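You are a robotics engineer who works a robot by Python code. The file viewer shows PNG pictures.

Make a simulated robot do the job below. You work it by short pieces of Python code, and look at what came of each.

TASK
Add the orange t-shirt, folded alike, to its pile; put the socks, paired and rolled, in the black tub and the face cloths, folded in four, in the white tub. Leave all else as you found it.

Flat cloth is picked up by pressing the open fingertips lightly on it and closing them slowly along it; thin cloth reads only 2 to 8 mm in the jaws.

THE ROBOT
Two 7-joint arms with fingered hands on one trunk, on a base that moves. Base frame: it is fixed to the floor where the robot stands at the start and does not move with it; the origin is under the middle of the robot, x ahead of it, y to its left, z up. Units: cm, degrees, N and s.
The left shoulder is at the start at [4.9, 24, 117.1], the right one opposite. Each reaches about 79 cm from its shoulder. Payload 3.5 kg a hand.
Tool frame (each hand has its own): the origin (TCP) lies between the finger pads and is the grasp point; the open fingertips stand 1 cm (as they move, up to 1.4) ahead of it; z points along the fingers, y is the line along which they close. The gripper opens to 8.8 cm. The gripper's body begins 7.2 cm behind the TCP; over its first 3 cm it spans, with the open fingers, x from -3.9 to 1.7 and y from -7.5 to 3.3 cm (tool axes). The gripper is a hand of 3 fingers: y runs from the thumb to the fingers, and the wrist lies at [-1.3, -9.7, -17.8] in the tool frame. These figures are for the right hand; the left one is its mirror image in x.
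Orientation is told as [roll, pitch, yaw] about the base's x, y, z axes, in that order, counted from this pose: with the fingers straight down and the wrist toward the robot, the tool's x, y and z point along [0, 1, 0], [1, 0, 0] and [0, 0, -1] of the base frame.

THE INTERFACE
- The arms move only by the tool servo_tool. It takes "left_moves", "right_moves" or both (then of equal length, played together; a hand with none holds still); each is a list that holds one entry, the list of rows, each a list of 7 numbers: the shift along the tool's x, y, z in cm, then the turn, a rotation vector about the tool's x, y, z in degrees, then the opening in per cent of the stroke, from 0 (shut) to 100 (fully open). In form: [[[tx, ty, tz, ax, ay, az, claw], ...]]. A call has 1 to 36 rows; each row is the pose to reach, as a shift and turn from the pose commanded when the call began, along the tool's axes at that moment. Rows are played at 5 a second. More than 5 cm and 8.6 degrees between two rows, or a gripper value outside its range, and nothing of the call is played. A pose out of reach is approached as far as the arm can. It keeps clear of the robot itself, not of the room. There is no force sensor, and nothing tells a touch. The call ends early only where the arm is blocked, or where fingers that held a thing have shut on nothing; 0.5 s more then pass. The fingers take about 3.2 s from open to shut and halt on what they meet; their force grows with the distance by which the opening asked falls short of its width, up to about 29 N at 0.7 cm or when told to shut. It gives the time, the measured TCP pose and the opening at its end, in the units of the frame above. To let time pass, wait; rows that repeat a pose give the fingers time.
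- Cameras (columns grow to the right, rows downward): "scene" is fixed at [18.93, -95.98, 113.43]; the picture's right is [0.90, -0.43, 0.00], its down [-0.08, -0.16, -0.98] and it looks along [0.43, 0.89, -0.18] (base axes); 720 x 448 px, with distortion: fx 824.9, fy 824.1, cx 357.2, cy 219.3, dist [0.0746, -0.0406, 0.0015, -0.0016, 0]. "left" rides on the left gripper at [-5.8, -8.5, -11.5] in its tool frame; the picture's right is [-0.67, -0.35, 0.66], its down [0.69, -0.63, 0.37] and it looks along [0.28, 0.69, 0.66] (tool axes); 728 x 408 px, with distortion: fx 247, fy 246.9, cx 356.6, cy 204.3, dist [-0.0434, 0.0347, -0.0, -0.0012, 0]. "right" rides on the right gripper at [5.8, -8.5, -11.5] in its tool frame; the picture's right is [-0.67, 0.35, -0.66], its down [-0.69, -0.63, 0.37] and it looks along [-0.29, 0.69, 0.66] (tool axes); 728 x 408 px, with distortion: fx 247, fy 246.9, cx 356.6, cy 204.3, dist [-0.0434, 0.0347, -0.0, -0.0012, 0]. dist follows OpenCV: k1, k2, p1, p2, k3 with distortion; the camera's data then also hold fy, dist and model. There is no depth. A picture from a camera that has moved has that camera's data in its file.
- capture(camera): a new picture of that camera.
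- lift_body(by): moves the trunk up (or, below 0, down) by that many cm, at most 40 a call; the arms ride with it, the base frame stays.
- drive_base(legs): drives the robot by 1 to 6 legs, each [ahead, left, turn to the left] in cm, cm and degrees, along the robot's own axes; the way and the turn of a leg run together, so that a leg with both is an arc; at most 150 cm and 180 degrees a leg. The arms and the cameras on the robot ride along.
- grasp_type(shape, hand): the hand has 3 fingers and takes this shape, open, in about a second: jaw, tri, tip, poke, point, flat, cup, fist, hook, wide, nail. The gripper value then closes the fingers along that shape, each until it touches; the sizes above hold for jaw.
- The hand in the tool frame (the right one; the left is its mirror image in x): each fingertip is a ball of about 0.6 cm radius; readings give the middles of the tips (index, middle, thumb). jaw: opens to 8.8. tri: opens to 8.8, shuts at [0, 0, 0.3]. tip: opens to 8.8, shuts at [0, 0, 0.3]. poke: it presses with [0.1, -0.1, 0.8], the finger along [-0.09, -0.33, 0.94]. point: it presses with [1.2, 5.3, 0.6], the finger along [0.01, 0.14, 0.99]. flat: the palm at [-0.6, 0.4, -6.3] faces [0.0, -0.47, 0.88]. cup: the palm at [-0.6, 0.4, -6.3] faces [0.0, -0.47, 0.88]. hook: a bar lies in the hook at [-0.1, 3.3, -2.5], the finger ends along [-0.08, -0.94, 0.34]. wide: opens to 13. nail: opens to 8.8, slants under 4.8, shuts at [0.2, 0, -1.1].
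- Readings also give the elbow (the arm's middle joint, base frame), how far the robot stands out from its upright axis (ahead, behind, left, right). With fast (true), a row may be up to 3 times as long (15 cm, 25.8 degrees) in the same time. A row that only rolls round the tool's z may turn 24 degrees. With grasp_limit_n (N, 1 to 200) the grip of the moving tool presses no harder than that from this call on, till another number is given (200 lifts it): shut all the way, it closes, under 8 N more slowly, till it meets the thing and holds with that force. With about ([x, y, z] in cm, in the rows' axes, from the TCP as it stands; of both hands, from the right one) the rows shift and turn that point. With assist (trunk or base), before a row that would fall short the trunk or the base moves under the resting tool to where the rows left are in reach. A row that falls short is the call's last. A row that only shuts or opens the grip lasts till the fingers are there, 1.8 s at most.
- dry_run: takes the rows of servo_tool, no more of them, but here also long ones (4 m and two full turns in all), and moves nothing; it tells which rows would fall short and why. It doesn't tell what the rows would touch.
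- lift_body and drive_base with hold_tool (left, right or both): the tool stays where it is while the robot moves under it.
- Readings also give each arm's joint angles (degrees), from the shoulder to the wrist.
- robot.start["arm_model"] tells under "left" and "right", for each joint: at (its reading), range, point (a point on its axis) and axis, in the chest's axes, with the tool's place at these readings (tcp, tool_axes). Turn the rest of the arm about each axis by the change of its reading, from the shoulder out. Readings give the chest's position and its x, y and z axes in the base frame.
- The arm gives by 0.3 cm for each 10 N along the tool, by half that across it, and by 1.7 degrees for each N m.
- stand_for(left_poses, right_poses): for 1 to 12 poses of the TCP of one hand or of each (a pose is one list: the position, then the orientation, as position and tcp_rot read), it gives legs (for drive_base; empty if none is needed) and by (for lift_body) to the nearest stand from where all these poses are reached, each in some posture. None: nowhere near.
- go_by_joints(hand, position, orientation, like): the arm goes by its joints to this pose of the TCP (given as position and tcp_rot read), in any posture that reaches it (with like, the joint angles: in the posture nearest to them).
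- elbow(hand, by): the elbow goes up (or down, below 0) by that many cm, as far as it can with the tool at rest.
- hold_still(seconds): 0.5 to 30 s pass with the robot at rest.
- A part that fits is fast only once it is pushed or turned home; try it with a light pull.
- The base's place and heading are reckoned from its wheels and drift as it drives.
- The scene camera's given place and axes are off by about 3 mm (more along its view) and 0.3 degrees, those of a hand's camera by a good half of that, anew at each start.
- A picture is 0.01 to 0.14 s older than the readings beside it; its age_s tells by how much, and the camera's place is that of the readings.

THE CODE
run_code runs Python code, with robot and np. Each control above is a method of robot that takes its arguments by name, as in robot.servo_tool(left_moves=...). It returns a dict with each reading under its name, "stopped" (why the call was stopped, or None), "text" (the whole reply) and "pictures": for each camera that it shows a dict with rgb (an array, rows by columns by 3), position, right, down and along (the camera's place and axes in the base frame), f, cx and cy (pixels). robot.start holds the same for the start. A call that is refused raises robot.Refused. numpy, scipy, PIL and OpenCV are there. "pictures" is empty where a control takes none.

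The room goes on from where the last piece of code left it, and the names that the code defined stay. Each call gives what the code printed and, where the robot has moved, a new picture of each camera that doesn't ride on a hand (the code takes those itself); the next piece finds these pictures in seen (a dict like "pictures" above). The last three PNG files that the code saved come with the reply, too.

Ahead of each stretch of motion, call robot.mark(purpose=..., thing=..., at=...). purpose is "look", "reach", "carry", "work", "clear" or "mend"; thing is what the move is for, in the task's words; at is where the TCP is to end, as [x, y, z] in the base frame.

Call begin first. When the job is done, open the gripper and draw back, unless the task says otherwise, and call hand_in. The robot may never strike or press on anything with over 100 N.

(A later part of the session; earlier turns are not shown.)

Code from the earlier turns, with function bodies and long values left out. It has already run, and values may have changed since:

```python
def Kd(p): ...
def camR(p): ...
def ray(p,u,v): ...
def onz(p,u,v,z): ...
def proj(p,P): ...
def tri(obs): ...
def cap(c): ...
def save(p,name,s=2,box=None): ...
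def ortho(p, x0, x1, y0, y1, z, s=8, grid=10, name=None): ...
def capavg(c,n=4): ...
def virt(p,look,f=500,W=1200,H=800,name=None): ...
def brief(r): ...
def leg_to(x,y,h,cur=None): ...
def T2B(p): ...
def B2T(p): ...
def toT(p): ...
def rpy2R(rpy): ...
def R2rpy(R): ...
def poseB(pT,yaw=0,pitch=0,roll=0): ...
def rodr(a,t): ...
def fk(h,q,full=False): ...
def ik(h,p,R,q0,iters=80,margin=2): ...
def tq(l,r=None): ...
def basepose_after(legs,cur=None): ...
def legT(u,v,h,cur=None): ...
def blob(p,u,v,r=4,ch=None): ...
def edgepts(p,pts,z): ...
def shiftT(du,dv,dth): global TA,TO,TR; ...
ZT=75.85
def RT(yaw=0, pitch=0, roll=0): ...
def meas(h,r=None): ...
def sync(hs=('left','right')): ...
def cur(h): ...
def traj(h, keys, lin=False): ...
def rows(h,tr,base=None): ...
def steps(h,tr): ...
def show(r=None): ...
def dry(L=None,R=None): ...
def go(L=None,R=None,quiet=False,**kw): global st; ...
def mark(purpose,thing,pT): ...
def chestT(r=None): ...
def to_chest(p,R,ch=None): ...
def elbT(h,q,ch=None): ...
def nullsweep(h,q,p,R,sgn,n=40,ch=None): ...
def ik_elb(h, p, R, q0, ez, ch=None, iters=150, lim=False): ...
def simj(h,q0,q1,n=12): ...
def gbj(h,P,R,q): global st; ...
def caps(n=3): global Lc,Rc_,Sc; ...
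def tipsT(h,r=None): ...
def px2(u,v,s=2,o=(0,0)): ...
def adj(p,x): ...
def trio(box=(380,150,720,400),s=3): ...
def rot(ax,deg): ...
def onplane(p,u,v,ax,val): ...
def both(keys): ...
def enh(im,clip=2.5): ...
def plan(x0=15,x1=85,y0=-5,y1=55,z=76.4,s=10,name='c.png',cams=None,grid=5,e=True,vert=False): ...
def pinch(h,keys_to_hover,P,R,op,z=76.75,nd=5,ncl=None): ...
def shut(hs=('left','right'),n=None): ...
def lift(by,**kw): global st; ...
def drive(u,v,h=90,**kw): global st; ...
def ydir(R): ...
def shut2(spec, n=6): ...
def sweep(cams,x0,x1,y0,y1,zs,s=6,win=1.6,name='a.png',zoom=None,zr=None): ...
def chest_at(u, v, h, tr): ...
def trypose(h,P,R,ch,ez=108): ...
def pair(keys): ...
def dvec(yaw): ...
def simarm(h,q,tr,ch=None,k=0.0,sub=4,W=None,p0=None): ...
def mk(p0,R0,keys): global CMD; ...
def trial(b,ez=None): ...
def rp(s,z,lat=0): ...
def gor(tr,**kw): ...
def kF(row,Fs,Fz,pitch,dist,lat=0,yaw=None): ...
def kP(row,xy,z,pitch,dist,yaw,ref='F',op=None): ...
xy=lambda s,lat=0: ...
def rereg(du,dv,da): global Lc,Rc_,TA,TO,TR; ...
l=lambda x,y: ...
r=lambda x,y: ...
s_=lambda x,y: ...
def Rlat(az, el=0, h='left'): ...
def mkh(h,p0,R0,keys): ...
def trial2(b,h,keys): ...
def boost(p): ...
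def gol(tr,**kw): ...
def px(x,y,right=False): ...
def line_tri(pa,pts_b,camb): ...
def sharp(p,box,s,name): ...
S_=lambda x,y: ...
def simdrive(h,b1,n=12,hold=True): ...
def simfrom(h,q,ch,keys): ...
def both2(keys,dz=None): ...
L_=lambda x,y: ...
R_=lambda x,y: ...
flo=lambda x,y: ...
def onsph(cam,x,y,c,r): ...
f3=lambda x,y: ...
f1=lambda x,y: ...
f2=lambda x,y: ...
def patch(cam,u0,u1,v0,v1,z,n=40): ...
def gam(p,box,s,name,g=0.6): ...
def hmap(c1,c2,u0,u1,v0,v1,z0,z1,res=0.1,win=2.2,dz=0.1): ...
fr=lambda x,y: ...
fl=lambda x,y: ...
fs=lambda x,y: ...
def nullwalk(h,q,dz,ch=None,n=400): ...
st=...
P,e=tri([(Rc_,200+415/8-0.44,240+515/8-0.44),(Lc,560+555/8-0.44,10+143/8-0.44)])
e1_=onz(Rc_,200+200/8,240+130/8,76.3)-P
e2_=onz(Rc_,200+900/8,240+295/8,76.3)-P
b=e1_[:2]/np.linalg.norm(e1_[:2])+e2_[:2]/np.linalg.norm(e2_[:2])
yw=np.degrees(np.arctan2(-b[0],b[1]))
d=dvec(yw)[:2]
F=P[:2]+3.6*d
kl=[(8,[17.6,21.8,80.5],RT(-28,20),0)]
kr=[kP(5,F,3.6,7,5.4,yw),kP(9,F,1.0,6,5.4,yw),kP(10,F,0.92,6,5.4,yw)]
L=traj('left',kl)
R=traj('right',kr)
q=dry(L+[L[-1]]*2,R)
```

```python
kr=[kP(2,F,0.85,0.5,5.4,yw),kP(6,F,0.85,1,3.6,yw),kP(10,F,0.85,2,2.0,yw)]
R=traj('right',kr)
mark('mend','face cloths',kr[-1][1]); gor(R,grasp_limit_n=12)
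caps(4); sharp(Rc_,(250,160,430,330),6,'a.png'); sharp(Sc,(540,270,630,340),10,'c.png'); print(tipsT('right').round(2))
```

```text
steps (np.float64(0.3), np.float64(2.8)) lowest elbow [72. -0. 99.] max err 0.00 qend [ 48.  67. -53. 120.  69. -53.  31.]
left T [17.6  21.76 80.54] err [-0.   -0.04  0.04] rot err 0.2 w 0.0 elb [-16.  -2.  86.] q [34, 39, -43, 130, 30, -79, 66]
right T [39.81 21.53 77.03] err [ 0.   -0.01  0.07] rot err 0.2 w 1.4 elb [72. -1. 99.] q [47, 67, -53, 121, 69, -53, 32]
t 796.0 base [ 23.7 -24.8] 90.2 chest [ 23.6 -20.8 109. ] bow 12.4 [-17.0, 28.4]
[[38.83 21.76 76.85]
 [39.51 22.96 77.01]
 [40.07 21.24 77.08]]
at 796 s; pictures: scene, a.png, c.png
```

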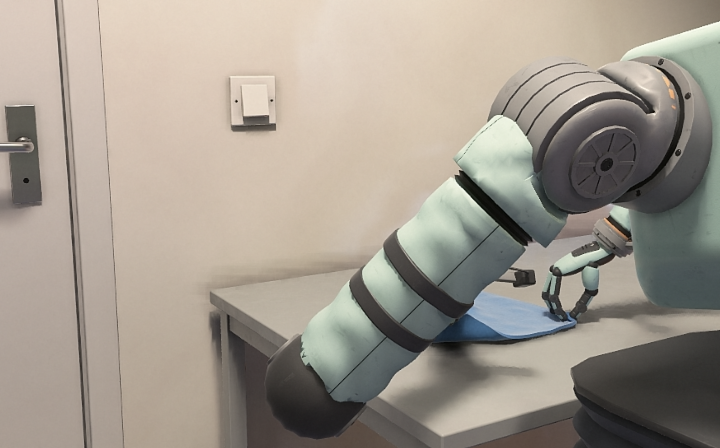

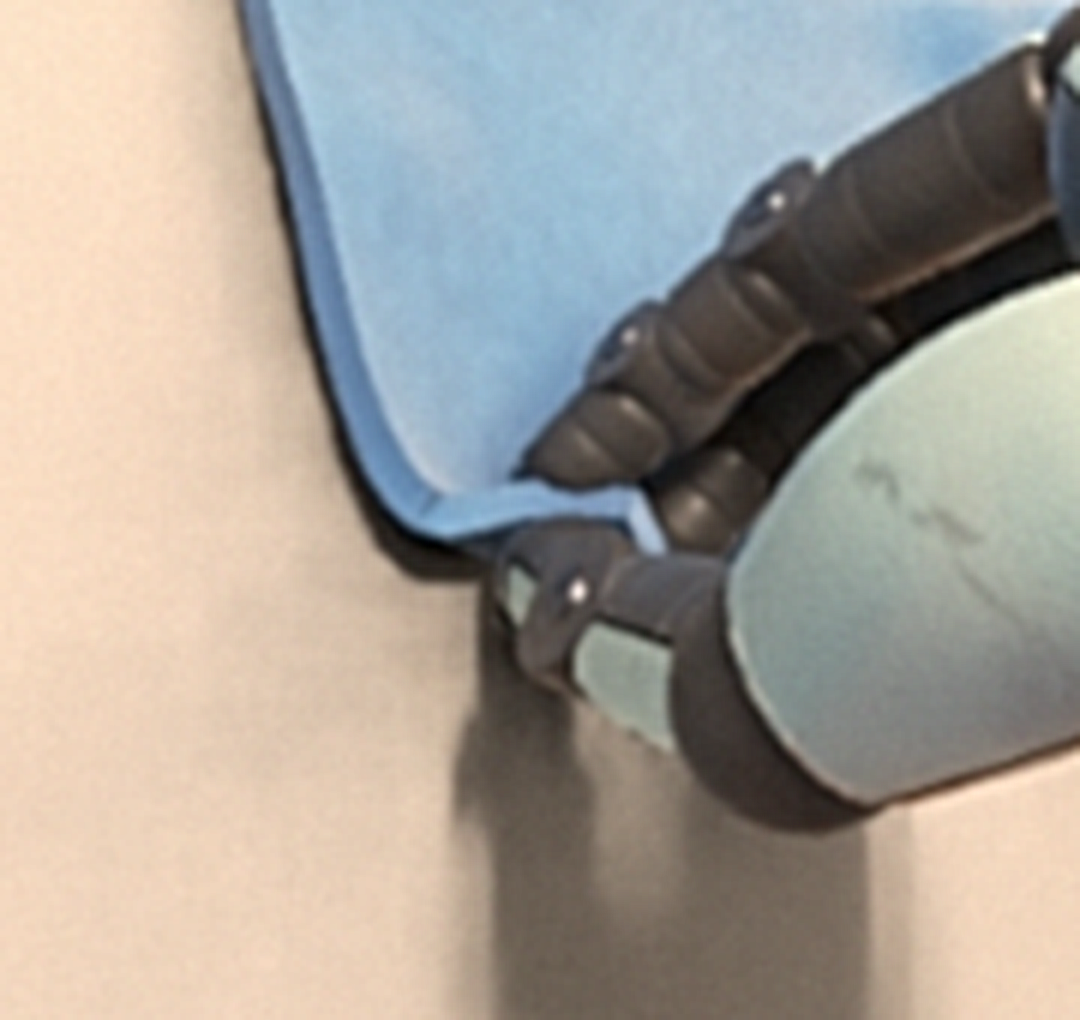

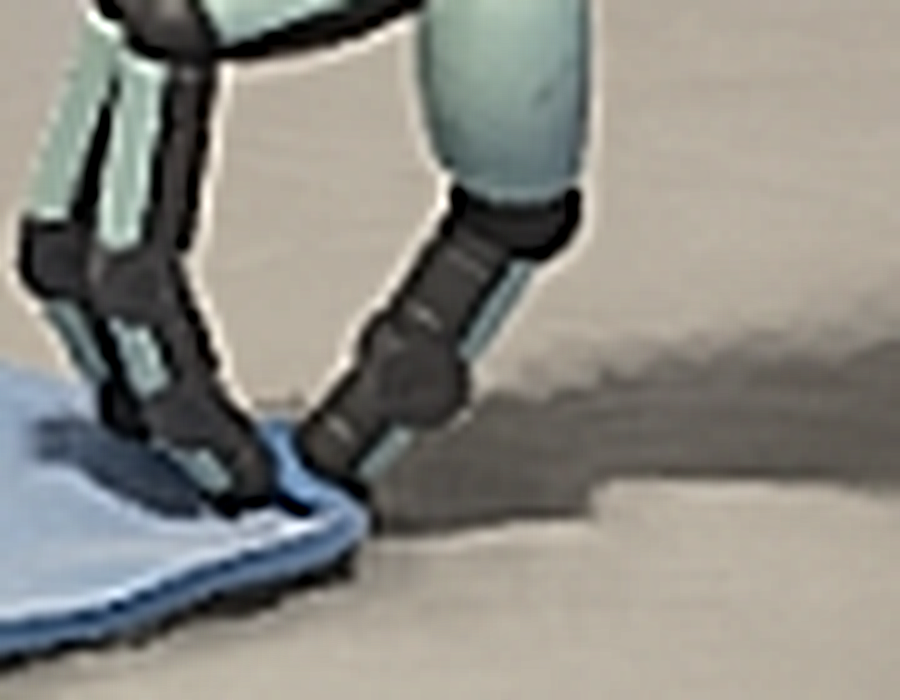

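```python
kr=[kP(2,F,0.9,2,1.7,yw,op=0),kP(4,F,0.9,2,1.7,yw,op=0),(8,[40.2,21.5,80.0],RT(42,12),0)]
R=traj('right',kr)
mark('mend','face cloths',kr[0][1]); gor(R,grasp_limit_n=12)
caps(4); sharp(Rc_,(270,190,410,320),7,'a.png'); print(st['right_fingertips'])
kl=[(5,[16.0,23.0,86],RT(-22,22),0),(11,[13,25,98],RT(-10,24),0),(17,[11.3,27,107],RT(0,26),0)]
kr=[(5,[39.5,23.0,86],RT(32,16),0),(11,[37.4,25,98],RT(13,23),0),(17,[36.1,27,107],RT(0,26),0)]
L=traj('left',kl); R=traj('right',kr)
for h,tr,dz in (('left',L,0),('left',L,14),('left',L,20),('right',R,0),('right',R,6)):
    q1,e=nullwalk(h,st[h+'_joint angles'],dz) if dz else (st[h+'_joint angles'],None)
    o=simarm(h,q1,tr); print(h,dz,[x[1].round(0).tolist() for x in o[::4]],round(max(x[2] for x in o),2),o[-1][0].round(0))
```

```text
steps (np.float64(1.2), np.float64(3.0)) lowest elbow [72. -2. 98.] max err 0.00 qend [ 39.  70. -45. 127.  55. -47.  42.]
left T [17.6  21.76 80.53] err [-0.   -0.04  0.03] rot err 0.2 w 0.0 elb [-16.  -2.  86.] q [34, 39, -43, 130, 30, -79, 66]
right T [40.16 21.47 80.07] err [-0.04 -0.03  0.07] rot err 0.2 w 0.64 elb [73. -4. 99.] q [38, 70, -44, 128, 55, -48, 42]
t 798.1 base [ 23.7 -24.8] 90.2 chest [ 23.6 -20.8 109. ] bow 12.4 [-17.0, 28.4]
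[[0.6, 0.76, 0.29], [-0.91, 0.75, 0.22], [0.15, -0.29, 0.03]]
left 0 [[-16.0, -2.0, 86.0], [-15.0, -1.0, 87.0], [-13.0, 3.0, 88.0], [-9.0, 8.0, 91.0], [-7.0, 11.0, 95.0]] 0.23 [  66.   26.  -16.  132.   87. -164.  115.]
left 14 [[-19.0, 7.0, 101.0], [-19.0, 7.0, 103.0], [-20.0, 8.0, 108.0], [-19.0, 8.0, 113.0], [-18.0, 8.0, 116.0]] 0.0 [  99.   66.  -61.  133.   81. -112.  124.]
left 20 [[-17.0, 10.0, 107.0], [-18.0, 9.0, 109.0], [-19.0, 8.0, 115.0], [-19.0, 7.0, 119.0], [-18.0, 6.0, 122.0]] 0.0 [117.  70. -83. 134.  78. -99. 127.]
right 0 [[73.0, -4.0, 99.0], [73.0, -3.0, 99.0], [71.0, 2.0, 100.0], [67.0, 7.0, 103.0], [64.0, 10.0, 108.0]] 0.0 [  82.   56.  -41.  133.   84. -130.  121.]
right 6 [[74.0, -1.0, 105.0], [74.0, -1.0, 106.0], [72.0, 2.0, 107.0], [69.0, 6.0, 110.0], [66.0, 9.0, 114.0]] 0.0 [  94.   64.  -55.  133.   82. -117.  123.]
at 798 s; pictures: scene, a.png
```

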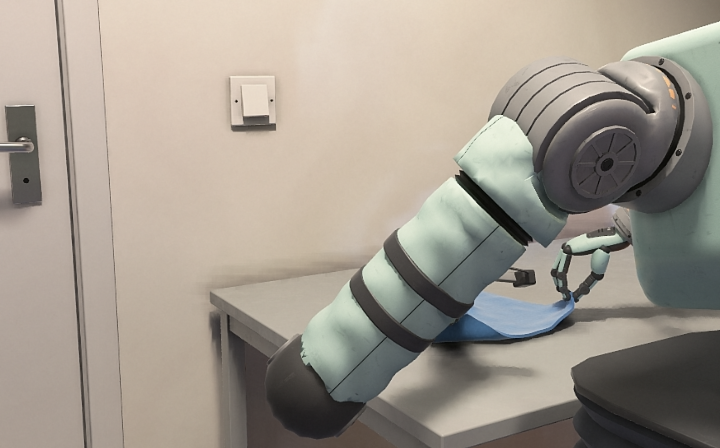

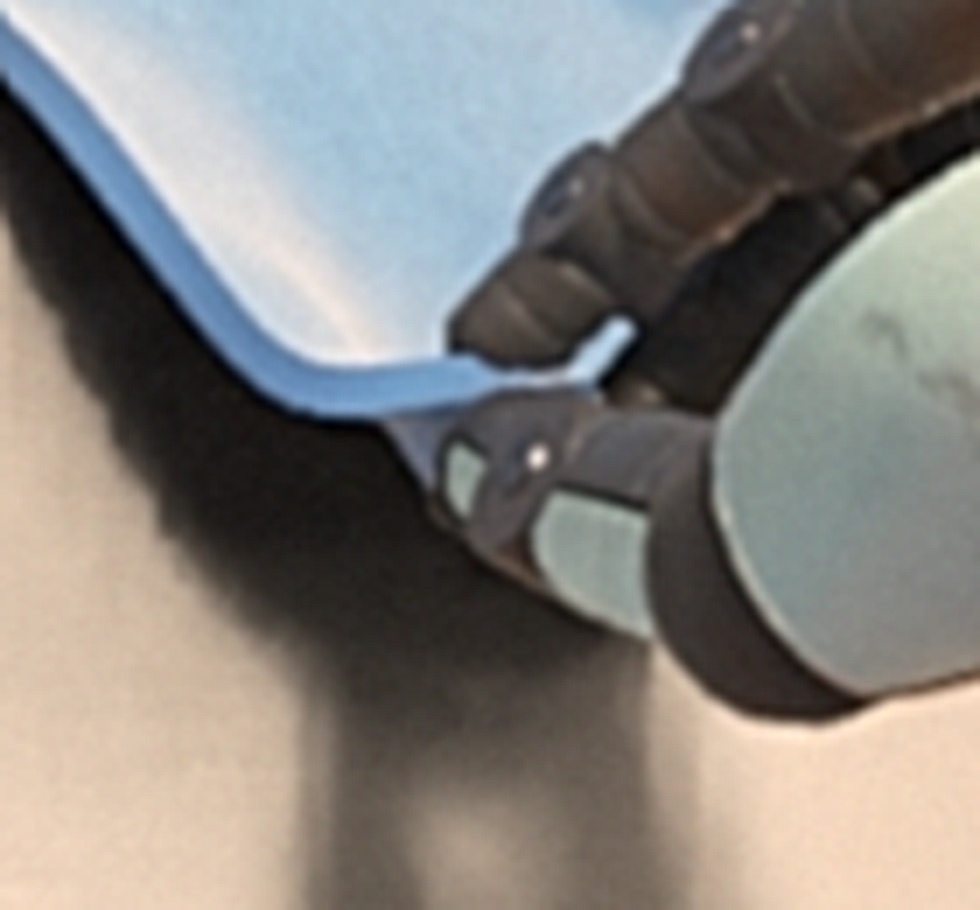

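```python
mark('work','face cloths',[36.1,25,107])
st=robot.elbow(hand='left',by=13)
kl=[(5,[16.0,22.6,86],RT(-22,22),0),(11,[13,24,98],RT(-10,25),0),(17,[11.3,25,107],RT(0,28),0)]
kr=[(5,[39.5,22.6,86],RT(32,16),0),(11,[37.4,24,98],RT(13,24),0),(17,[36.1,25,107],RT(0,28),0)]
L=traj('left',kl); R=traj('right',kr)
q=dry(L,R)
if 'every row is in reach' in q['text']:
    if go(L,R):
        drive(17.0,-42,90); show()
    caps(4); trio(box=(380,0,720,448),s=2.5)
```

```text
left (np.float64(2.3), np.float64(2.1)) 17
right (np.float64(2.2), np.float64(3.4)) 17
every row is in reach
left fingertips at the last pose, as now bent (base frame): [[75.8, -0.2, 106.8], [74.2, 0.5, 107.0], [75.2, -0.5, 106.7]]
right fingertips at the last pose, as now bent (base frame): [[99.4, 1.4, 107.1], [100.9, 1.4, 107.2], [99.9, 0.4, 106.8]]
left T [ 11.32  24.93 107.02] err [ 0.02 -0.07  0.02] rot err 0.0 w 0.0 elb [-19.   8. 116.] q [97, 66, -58, 139, 85, -121, 131]
right T [ 36.12  24.97 106.97] err [ 0.02 -0.03 -0.03] rot err 0.3 w 0.42 elb [ 64.  10. 109.] q [83, 58, -41, 139, 88, -135, 128]
t 803.8 base [ 23.7 -24.8] 90.2 chest [ 23.5 -20.8 109. ] bow 12.4 [-17.0, 28.4]
left T [  4.95   7.64 107.14] err [0. 0. 0.] rot err 0.0 w 0.0 elb [-25.  -9. 116.] q [98, 66, -58, 139, 85, -121, 131]
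right T [ 29.75   7.52 107.05] err [0. 0. 0.] rot err 0.0 w 0.42 elb [ 58.  -8. 109.] q [83, 58, -42, 139, 88, -136, 129]
t 805.8 base [ 17.6 -41.7] 89.7 chest [ 16.9 -38.1 109. ] bow 12.3 [-17.1, 28.4]
at 806 s; pictures: scene, a.png, b.png
```

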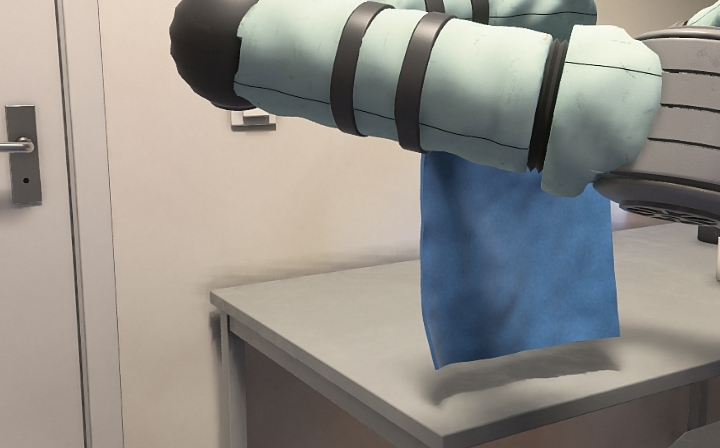

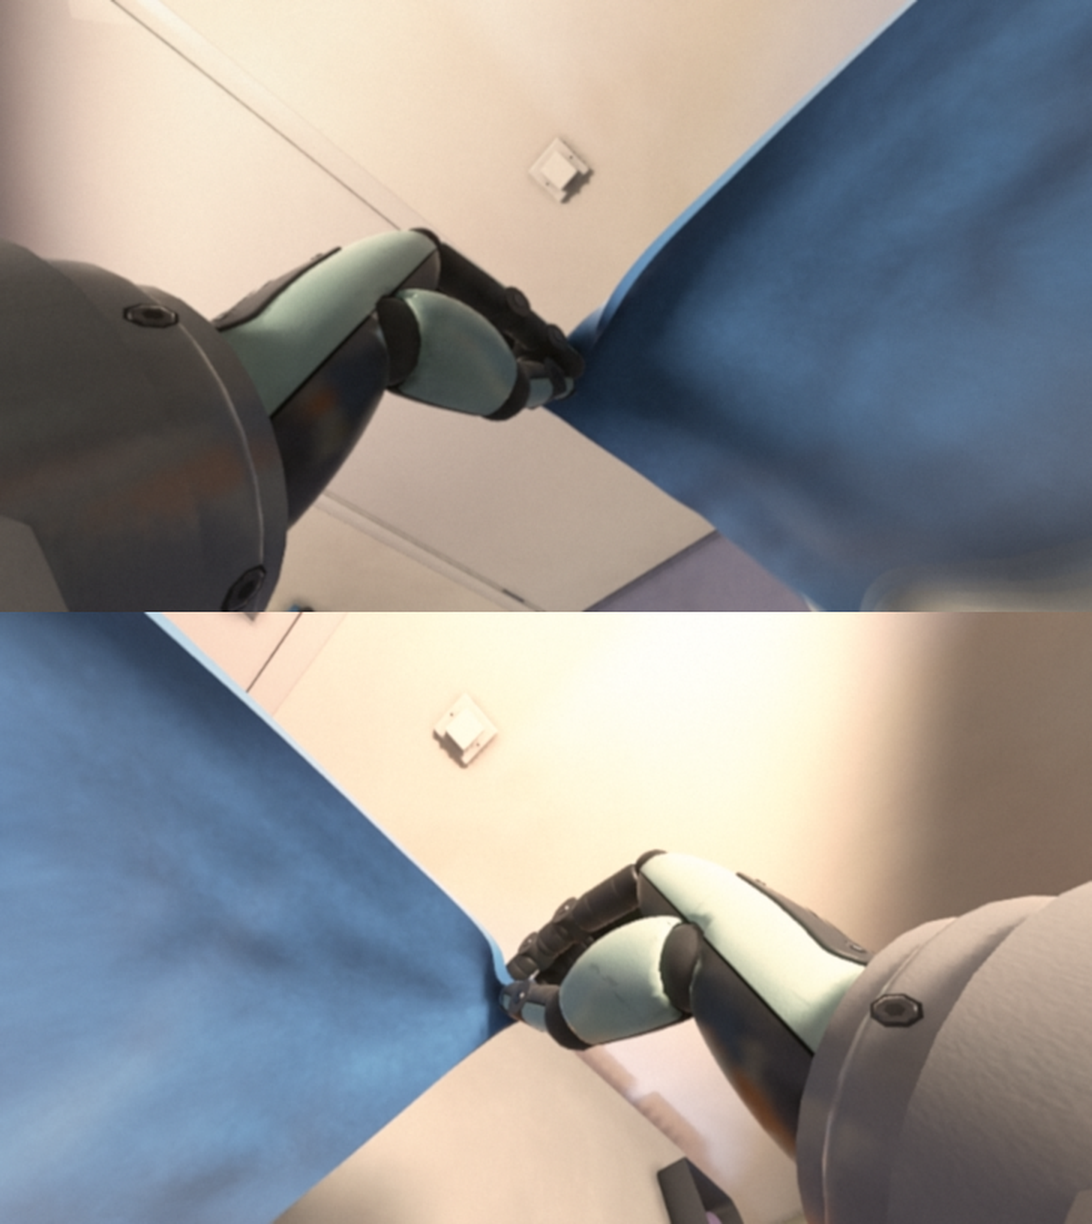

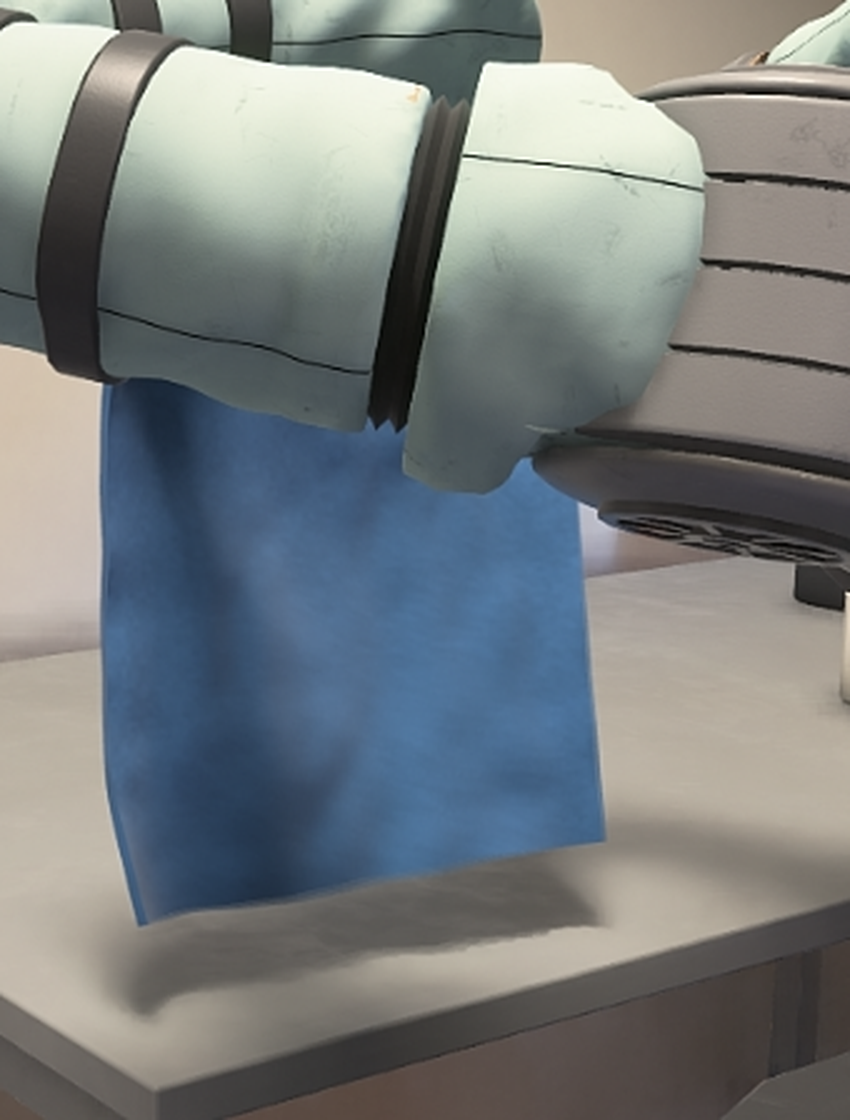

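```python
def onv(cam,x,y,v):
    r=ray(cam,x,y); o=np.array(cam['position']); return o+r*(v-o[1])/r[1]
for v in (5,6,7,8): print(v,onv(Sc,380+140/2.5,925/2.5,v).round(1),onv(Sc,380+605/2.5,841/2.5,v).round(1))
print('shadow',onz(Sc,380+145/2.5,1015/2.5,ZT).round(1),onz(Sc,380+605/2.5,925/2.5,ZT).round(1),'table corner',onz(Sc,380+158/2.5,1090/2.5,ZT).round(1))
UC=17.35; DZ=0
ks=[(3,12.4,7.6,104.3,28,0),(6,12.4,9.4,101.6,28,0),(13,12.4,15.5,99.2,26,0),(18,12.4,20.1,96.8,24,0),(26,12.4,28.4,89.8,22,0),(31,12.4,24.1,87.8,24,0),(36,12.4,19.6,85,25,0),(40,12.4,16.7,82,26,0),(44,12.4,14,78.3,27,0)]
L,R=both2(ks)
for h,tr in (('left',L),('right',R)):
    o=simarm(h,st[h+'_joint angles'],tr); print(h,[x[1].round(0).tolist() for x in o[::6]],round(max(x[2] for x in o),2),o[25][0].round(0),o[-1][0].round(0),o[-1][1].round(0))
```

```text
5 [ 2.8  5.  80.9] [32.1  5.  79.8]
6 [ 3.5  6.  80.4] [33.2  6.  79.3]
7 [ 4.3  7.  79.9] [34.4  7.  78.8]
8 [ 5.   8.  79.4] [35.6  8.  78.3]
shadow [ 4.2  6.4 75.8] [31.1  3.8 75.8] table corner [ 0.1  0.  75.8]
left [[-25.0, -9.0, 115.0], [-25.0, -8.0, 111.0], [-24.0, -8.0, 109.0], [-23.0, -6.0, 108.0], [-19.0, -5.0, 105.0], [-21.0, -6.0, 103.0], [-23.0, -8.0, 100.0], [-23.0, -10.0, 97.0]] 0.0 [ 83.  46. -69.  87.  45. -71.  95.] [ 61.  49. -74. 114.  21. -90. 121.] [-23. -10.  96.]
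right [[58.0, -8.0, 108.0], [58.0, -9.0, 103.0], [58.0, -8.0, 103.0], [56.0, -7.0, 102.0], [53.0, -6.0, 101.0], [55.0, -8.0, 98.0], [56.0, -11.0, 95.0], [57.0, -14.0, 92.0]] 0.0 [ 73.  42. -53.  87.  42. -75.  85.] [ 49.  45. -59. 114.  16. -87. 107.] [ 57. -14.  92.]
at 806 s; pictures: none, as the robot has not moved
```

```python
ks=[(3,12.4,7.8,103.6,28,0),(6,12.4,9.8,100.9,28,0),(11,12.4,15.0,98.6,26,0),(15,12.4,20.1,96.2,24,0),(22,12.4,27.5,89.8,22,0)]
L,R=both2(ks)
q=dry(L,R)
if 'every row is in reach' in q['text']:
    mark('work','face cloths',R[-1][0]); go(L,R)
    caps(4); trio(box=(340,180,680,448),s=3); plan(-5,40,0,40,z=76.2,s=14,name='c.png',cams=[Lc,Rc_,Sc])
```

```text
left (np.float64(1.5), np.float64(0.5)) 22
right (np.float64(1.5), np.float64(0.5)) 22
every row is in reach
left fingertips at the last pose, as now bent (base frame): [[69.5, 2.2, 89.5], [67.8, 3.0, 89.6], [68.8, 1.9, 89.4]]
right fingertips at the last pose, as now bent (base frame): [[93.1, 3.9, 89.7], [94.5, 4.0, 89.8], [93.6, 2.9, 89.5]]
left T [ 5.03 27.68 89.64] err [ 0.08  0.18 -0.16] rot err 0.3 w 0.0 elb [-20.  -5. 105.] q [82, 47, -68, 91, 45, -74, 97]
right T [29.77 27.63 89.66] err [ 0.02  0.13 -0.14] rot err 0.2 w 0.42 elb [ 53.  -7. 100.] q [72, 43, -52, 91, 42, -78, 86]
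t 814.6 base [ 17.6 -41.7] 89.7 chest [ 16.9 -37.8 109.1] bow 12.4 [-17.1, 28.4]
at 815 s; pictures: scene, a.png, b.png, c.png
```

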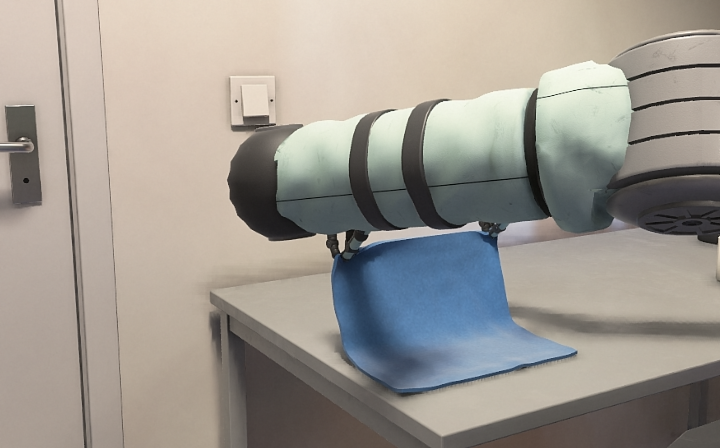

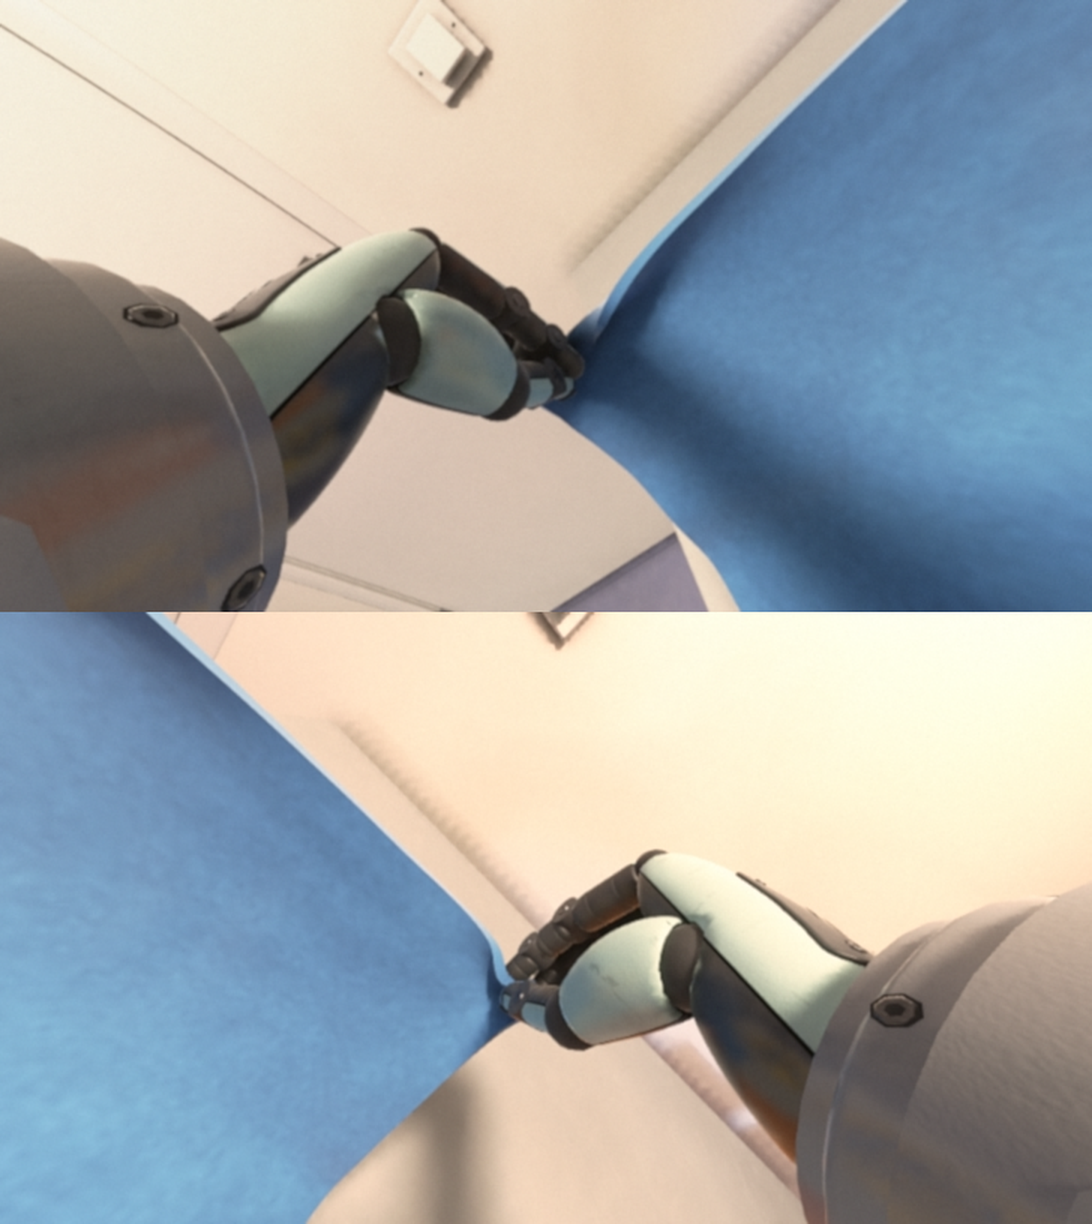

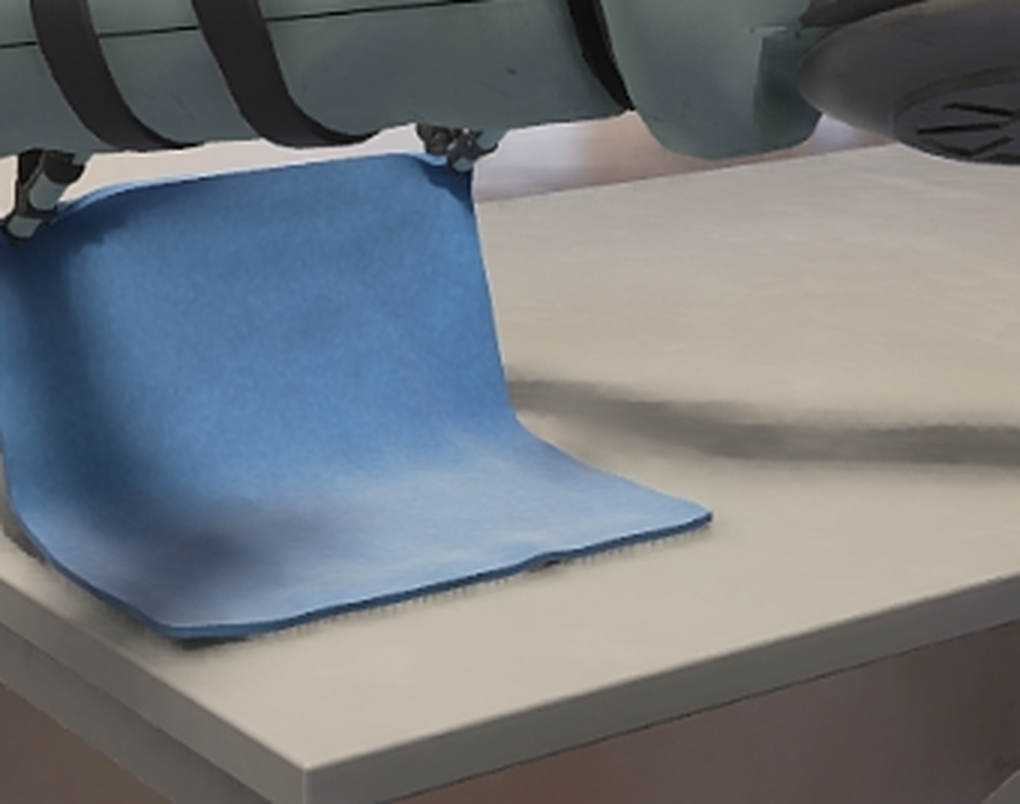

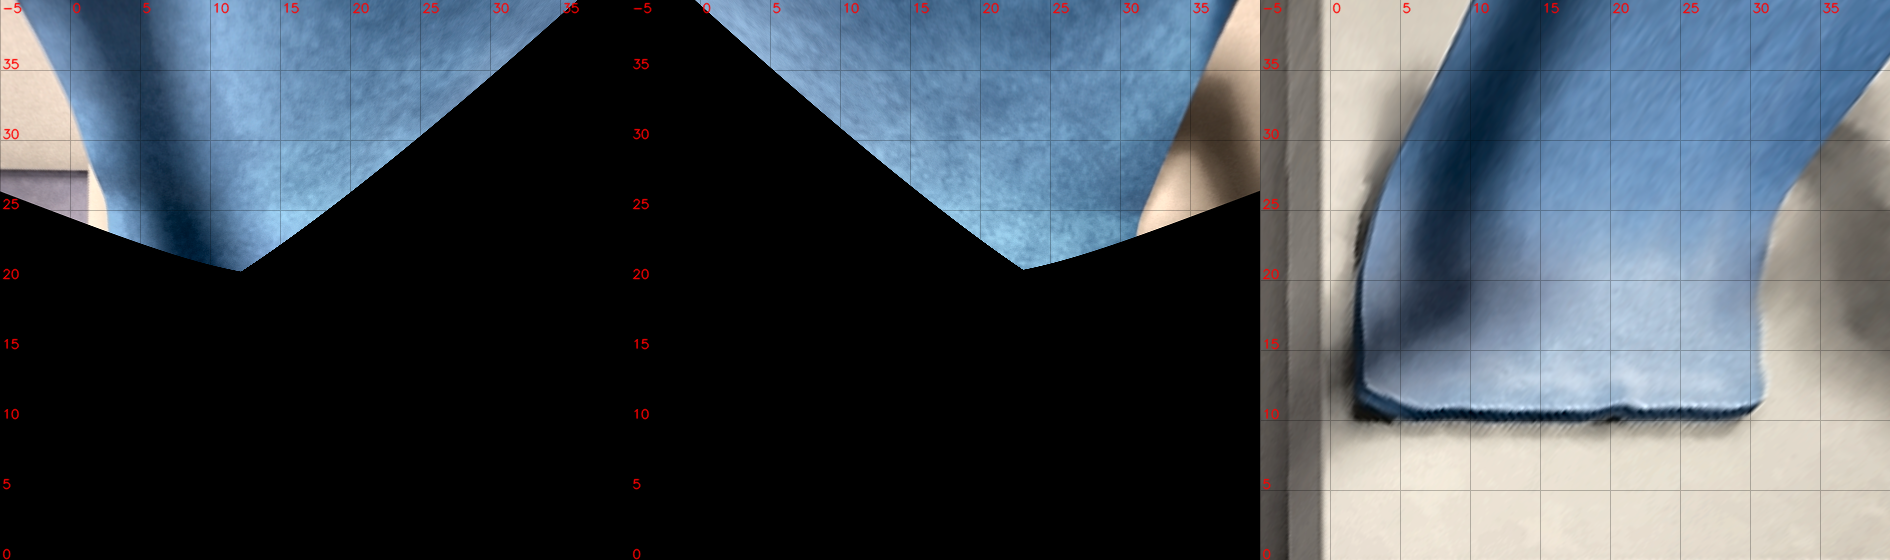

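```python
ks=[(4,12.4,23.4,87.8,23,0),(9,12.4,18.4,84.9,24,0),(13,12.4,14.8,81.8,24,0)]
L,R=both2(ks)
q=dry(L,R)
if 'every row is in reach' in q['text']:
    mark('work','face cloths',R[-1][0]); go(L,R)
    caps(4); trio(box=(320,240,660,448),s=3); plan(-5,40,0,35,z=76.3,s=14,name='c.png',cams=[Lc,Rc_])
```

```text
left (np.float64(1.2), np.float64(0.3)) 13
right (np.float64(1.2), np.float64(0.3)) 13
every row is in reach
left fingertips at the last pose, as now bent (base frame): [[69.9, -10.5, 81.5], [68.2, -9.7, 81.6], [69.2, -10.8, 81.4]]
right fingertips at the last pose, as now bent (base frame): [[93.5, -8.8, 81.7], [94.9, -8.7, 81.9], [94.0, -9.8, 81.5]]
left T [ 5.03 14.94 81.67] err [ 0.08  0.14 -0.13] rot err 0.3 w 0.0 elb [-24.  -9.  99.] q [66, 51, -72, 117, 32, -93, 119]
right T [29.75 14.94 81.69] err [ 0.    0.14 -0.11] rot err 0.3 w 0.42 elb [ 58. -13.  94.] q [54, 47, -56, 117, 28, -91, 104]
t 818.0 base [ 17.6 -41.7] 89.7 chest [ 16.9 -37.9 109. ] bow 12.4 [-17.1, 28.4]
at 818 s; pictures: scene, a.png, b.png, c.png
```

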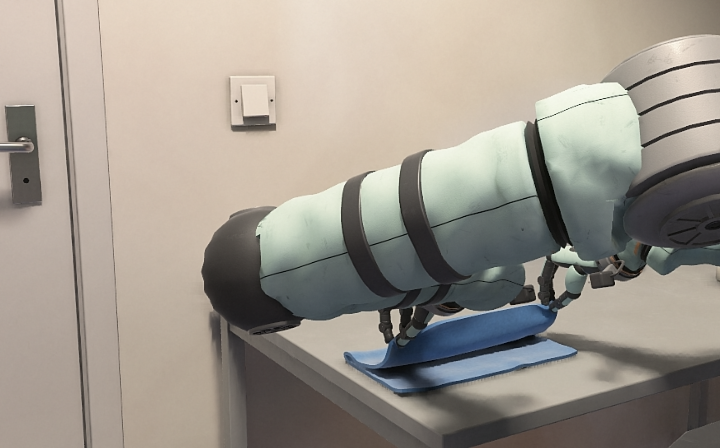

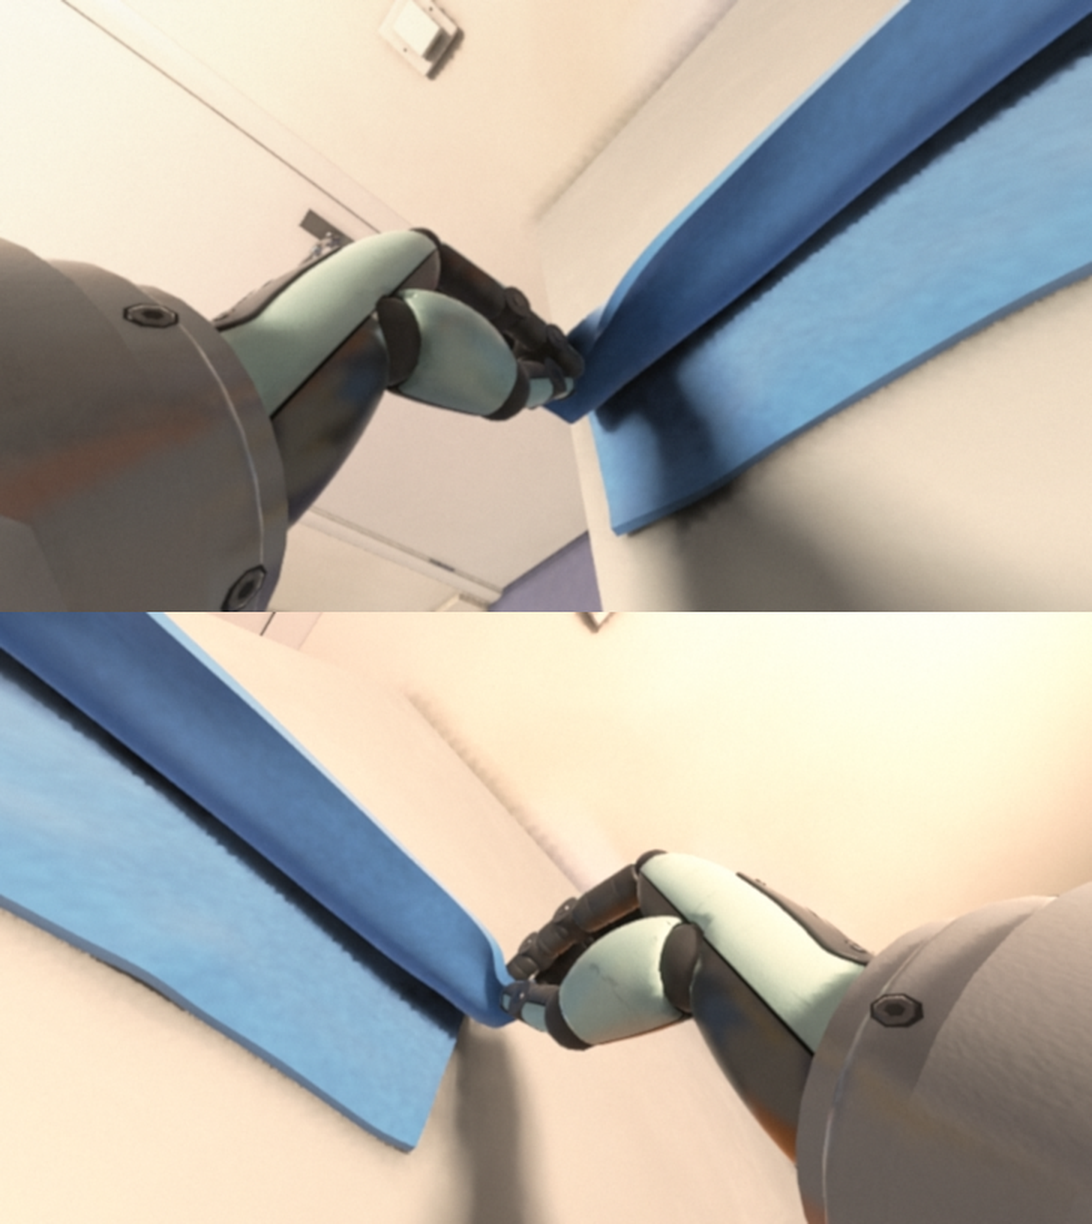

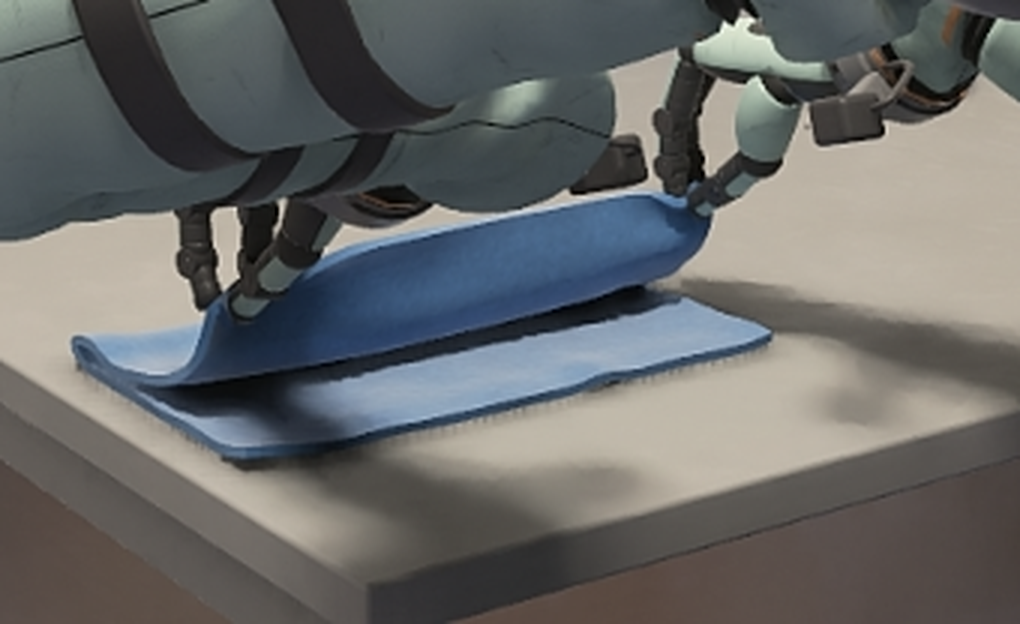

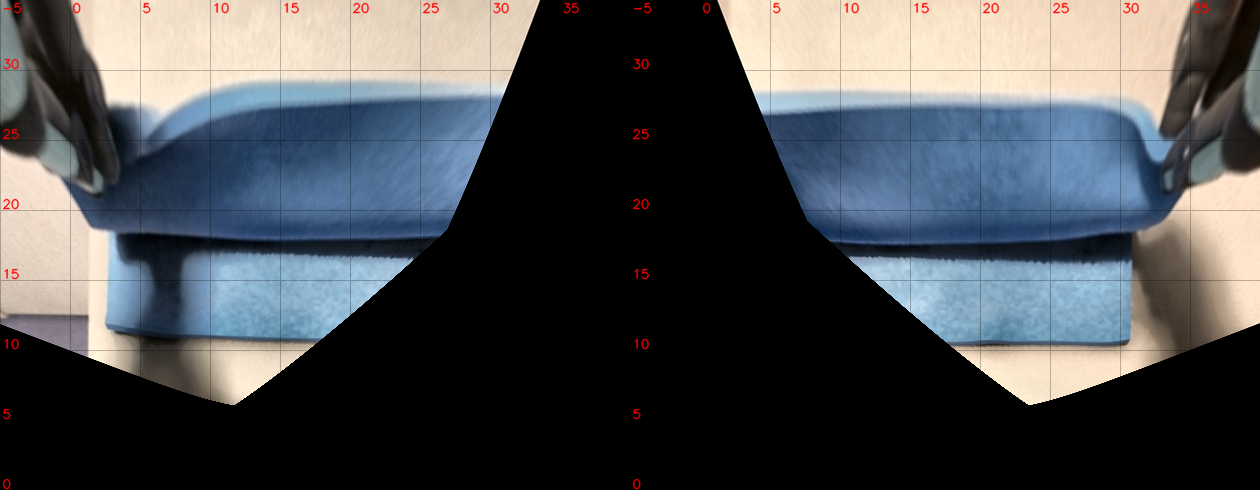

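```python
kl=[(3,[4.6,13.0,80.0],RT(0,25),0),(6,[4.3,12.0,78.2],RT(0,27),0),(10,[4.3,11.1,78.3],RT(0,27),30),(13,[4.1,8.4,79.2],RT(0,24),40),(18,[4.0,7.5,85],RT(-8,10),40)]
kr=[(3,[29.4,13.0,80.0],RT(0,25),0),(6,[29.1,11.9,78.2],RT(0,27),0),(10,[29.1,11.0,78.3],RT(0,27),30),(13,[29.3,8.2,79.2],RT(0,24),40),(18,[31,7.5,85],RT(8,10),40)]
L=traj('left',kl); R=traj('right',kr)
q=dry(L,R)
if 'every row is in reach' in q['text']:
    mark('work','face cloths',kr[1][1]); go(L[:6],R[:6],quiet=True)
    mark('clear','face cloths',kr[-1][1]); go(L[6:],R[6:])
    caps(4); trio(box=(320,240,660,448),s=3); plan(-5,40,0,35,z=76.8,s=14,name='c.png',cams=[Lc,Rc_])
```

```text
left (np.float64(1.6), np.float64(3.2)) 18
right (np.float64(1.7), np.float64(3.2)) 18
every row is in reach
left fingertips at the last pose, as now bent (base frame): [[69.2, -17.9, 84.7], [67.7, -16.9, 84.7], [68.4, -18.1, 84.7]]
right fingertips at the last pose, as now bent (base frame): [[94.9, -16.2, 84.8], [96.3, -15.9, 84.9], [95.6, -17.1, 84.8]]
left T [ 4.04  7.58 84.92] err [ 0.04  0.08 -0.08] rot err 0.2 w 3.53 elb [-27. -11. 103.] q [69, 62, -67, 132, 55, -94, 111]
right T [31.02  7.6  84.93] err [ 0.02  0.1  -0.07] rot err 0.1 w 3.3 elb [ 61. -14.  97.] q [54, 56, -49, 131, 56, -100, 99]
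t 822.7 base [ 17.6 -41.7] 89.7 chest [ 16.9 -37.9 109. ] bow 12.4 [-17.1, 28.4]
at 823 s; pictures: scene, a.png, b.png, c.png
```

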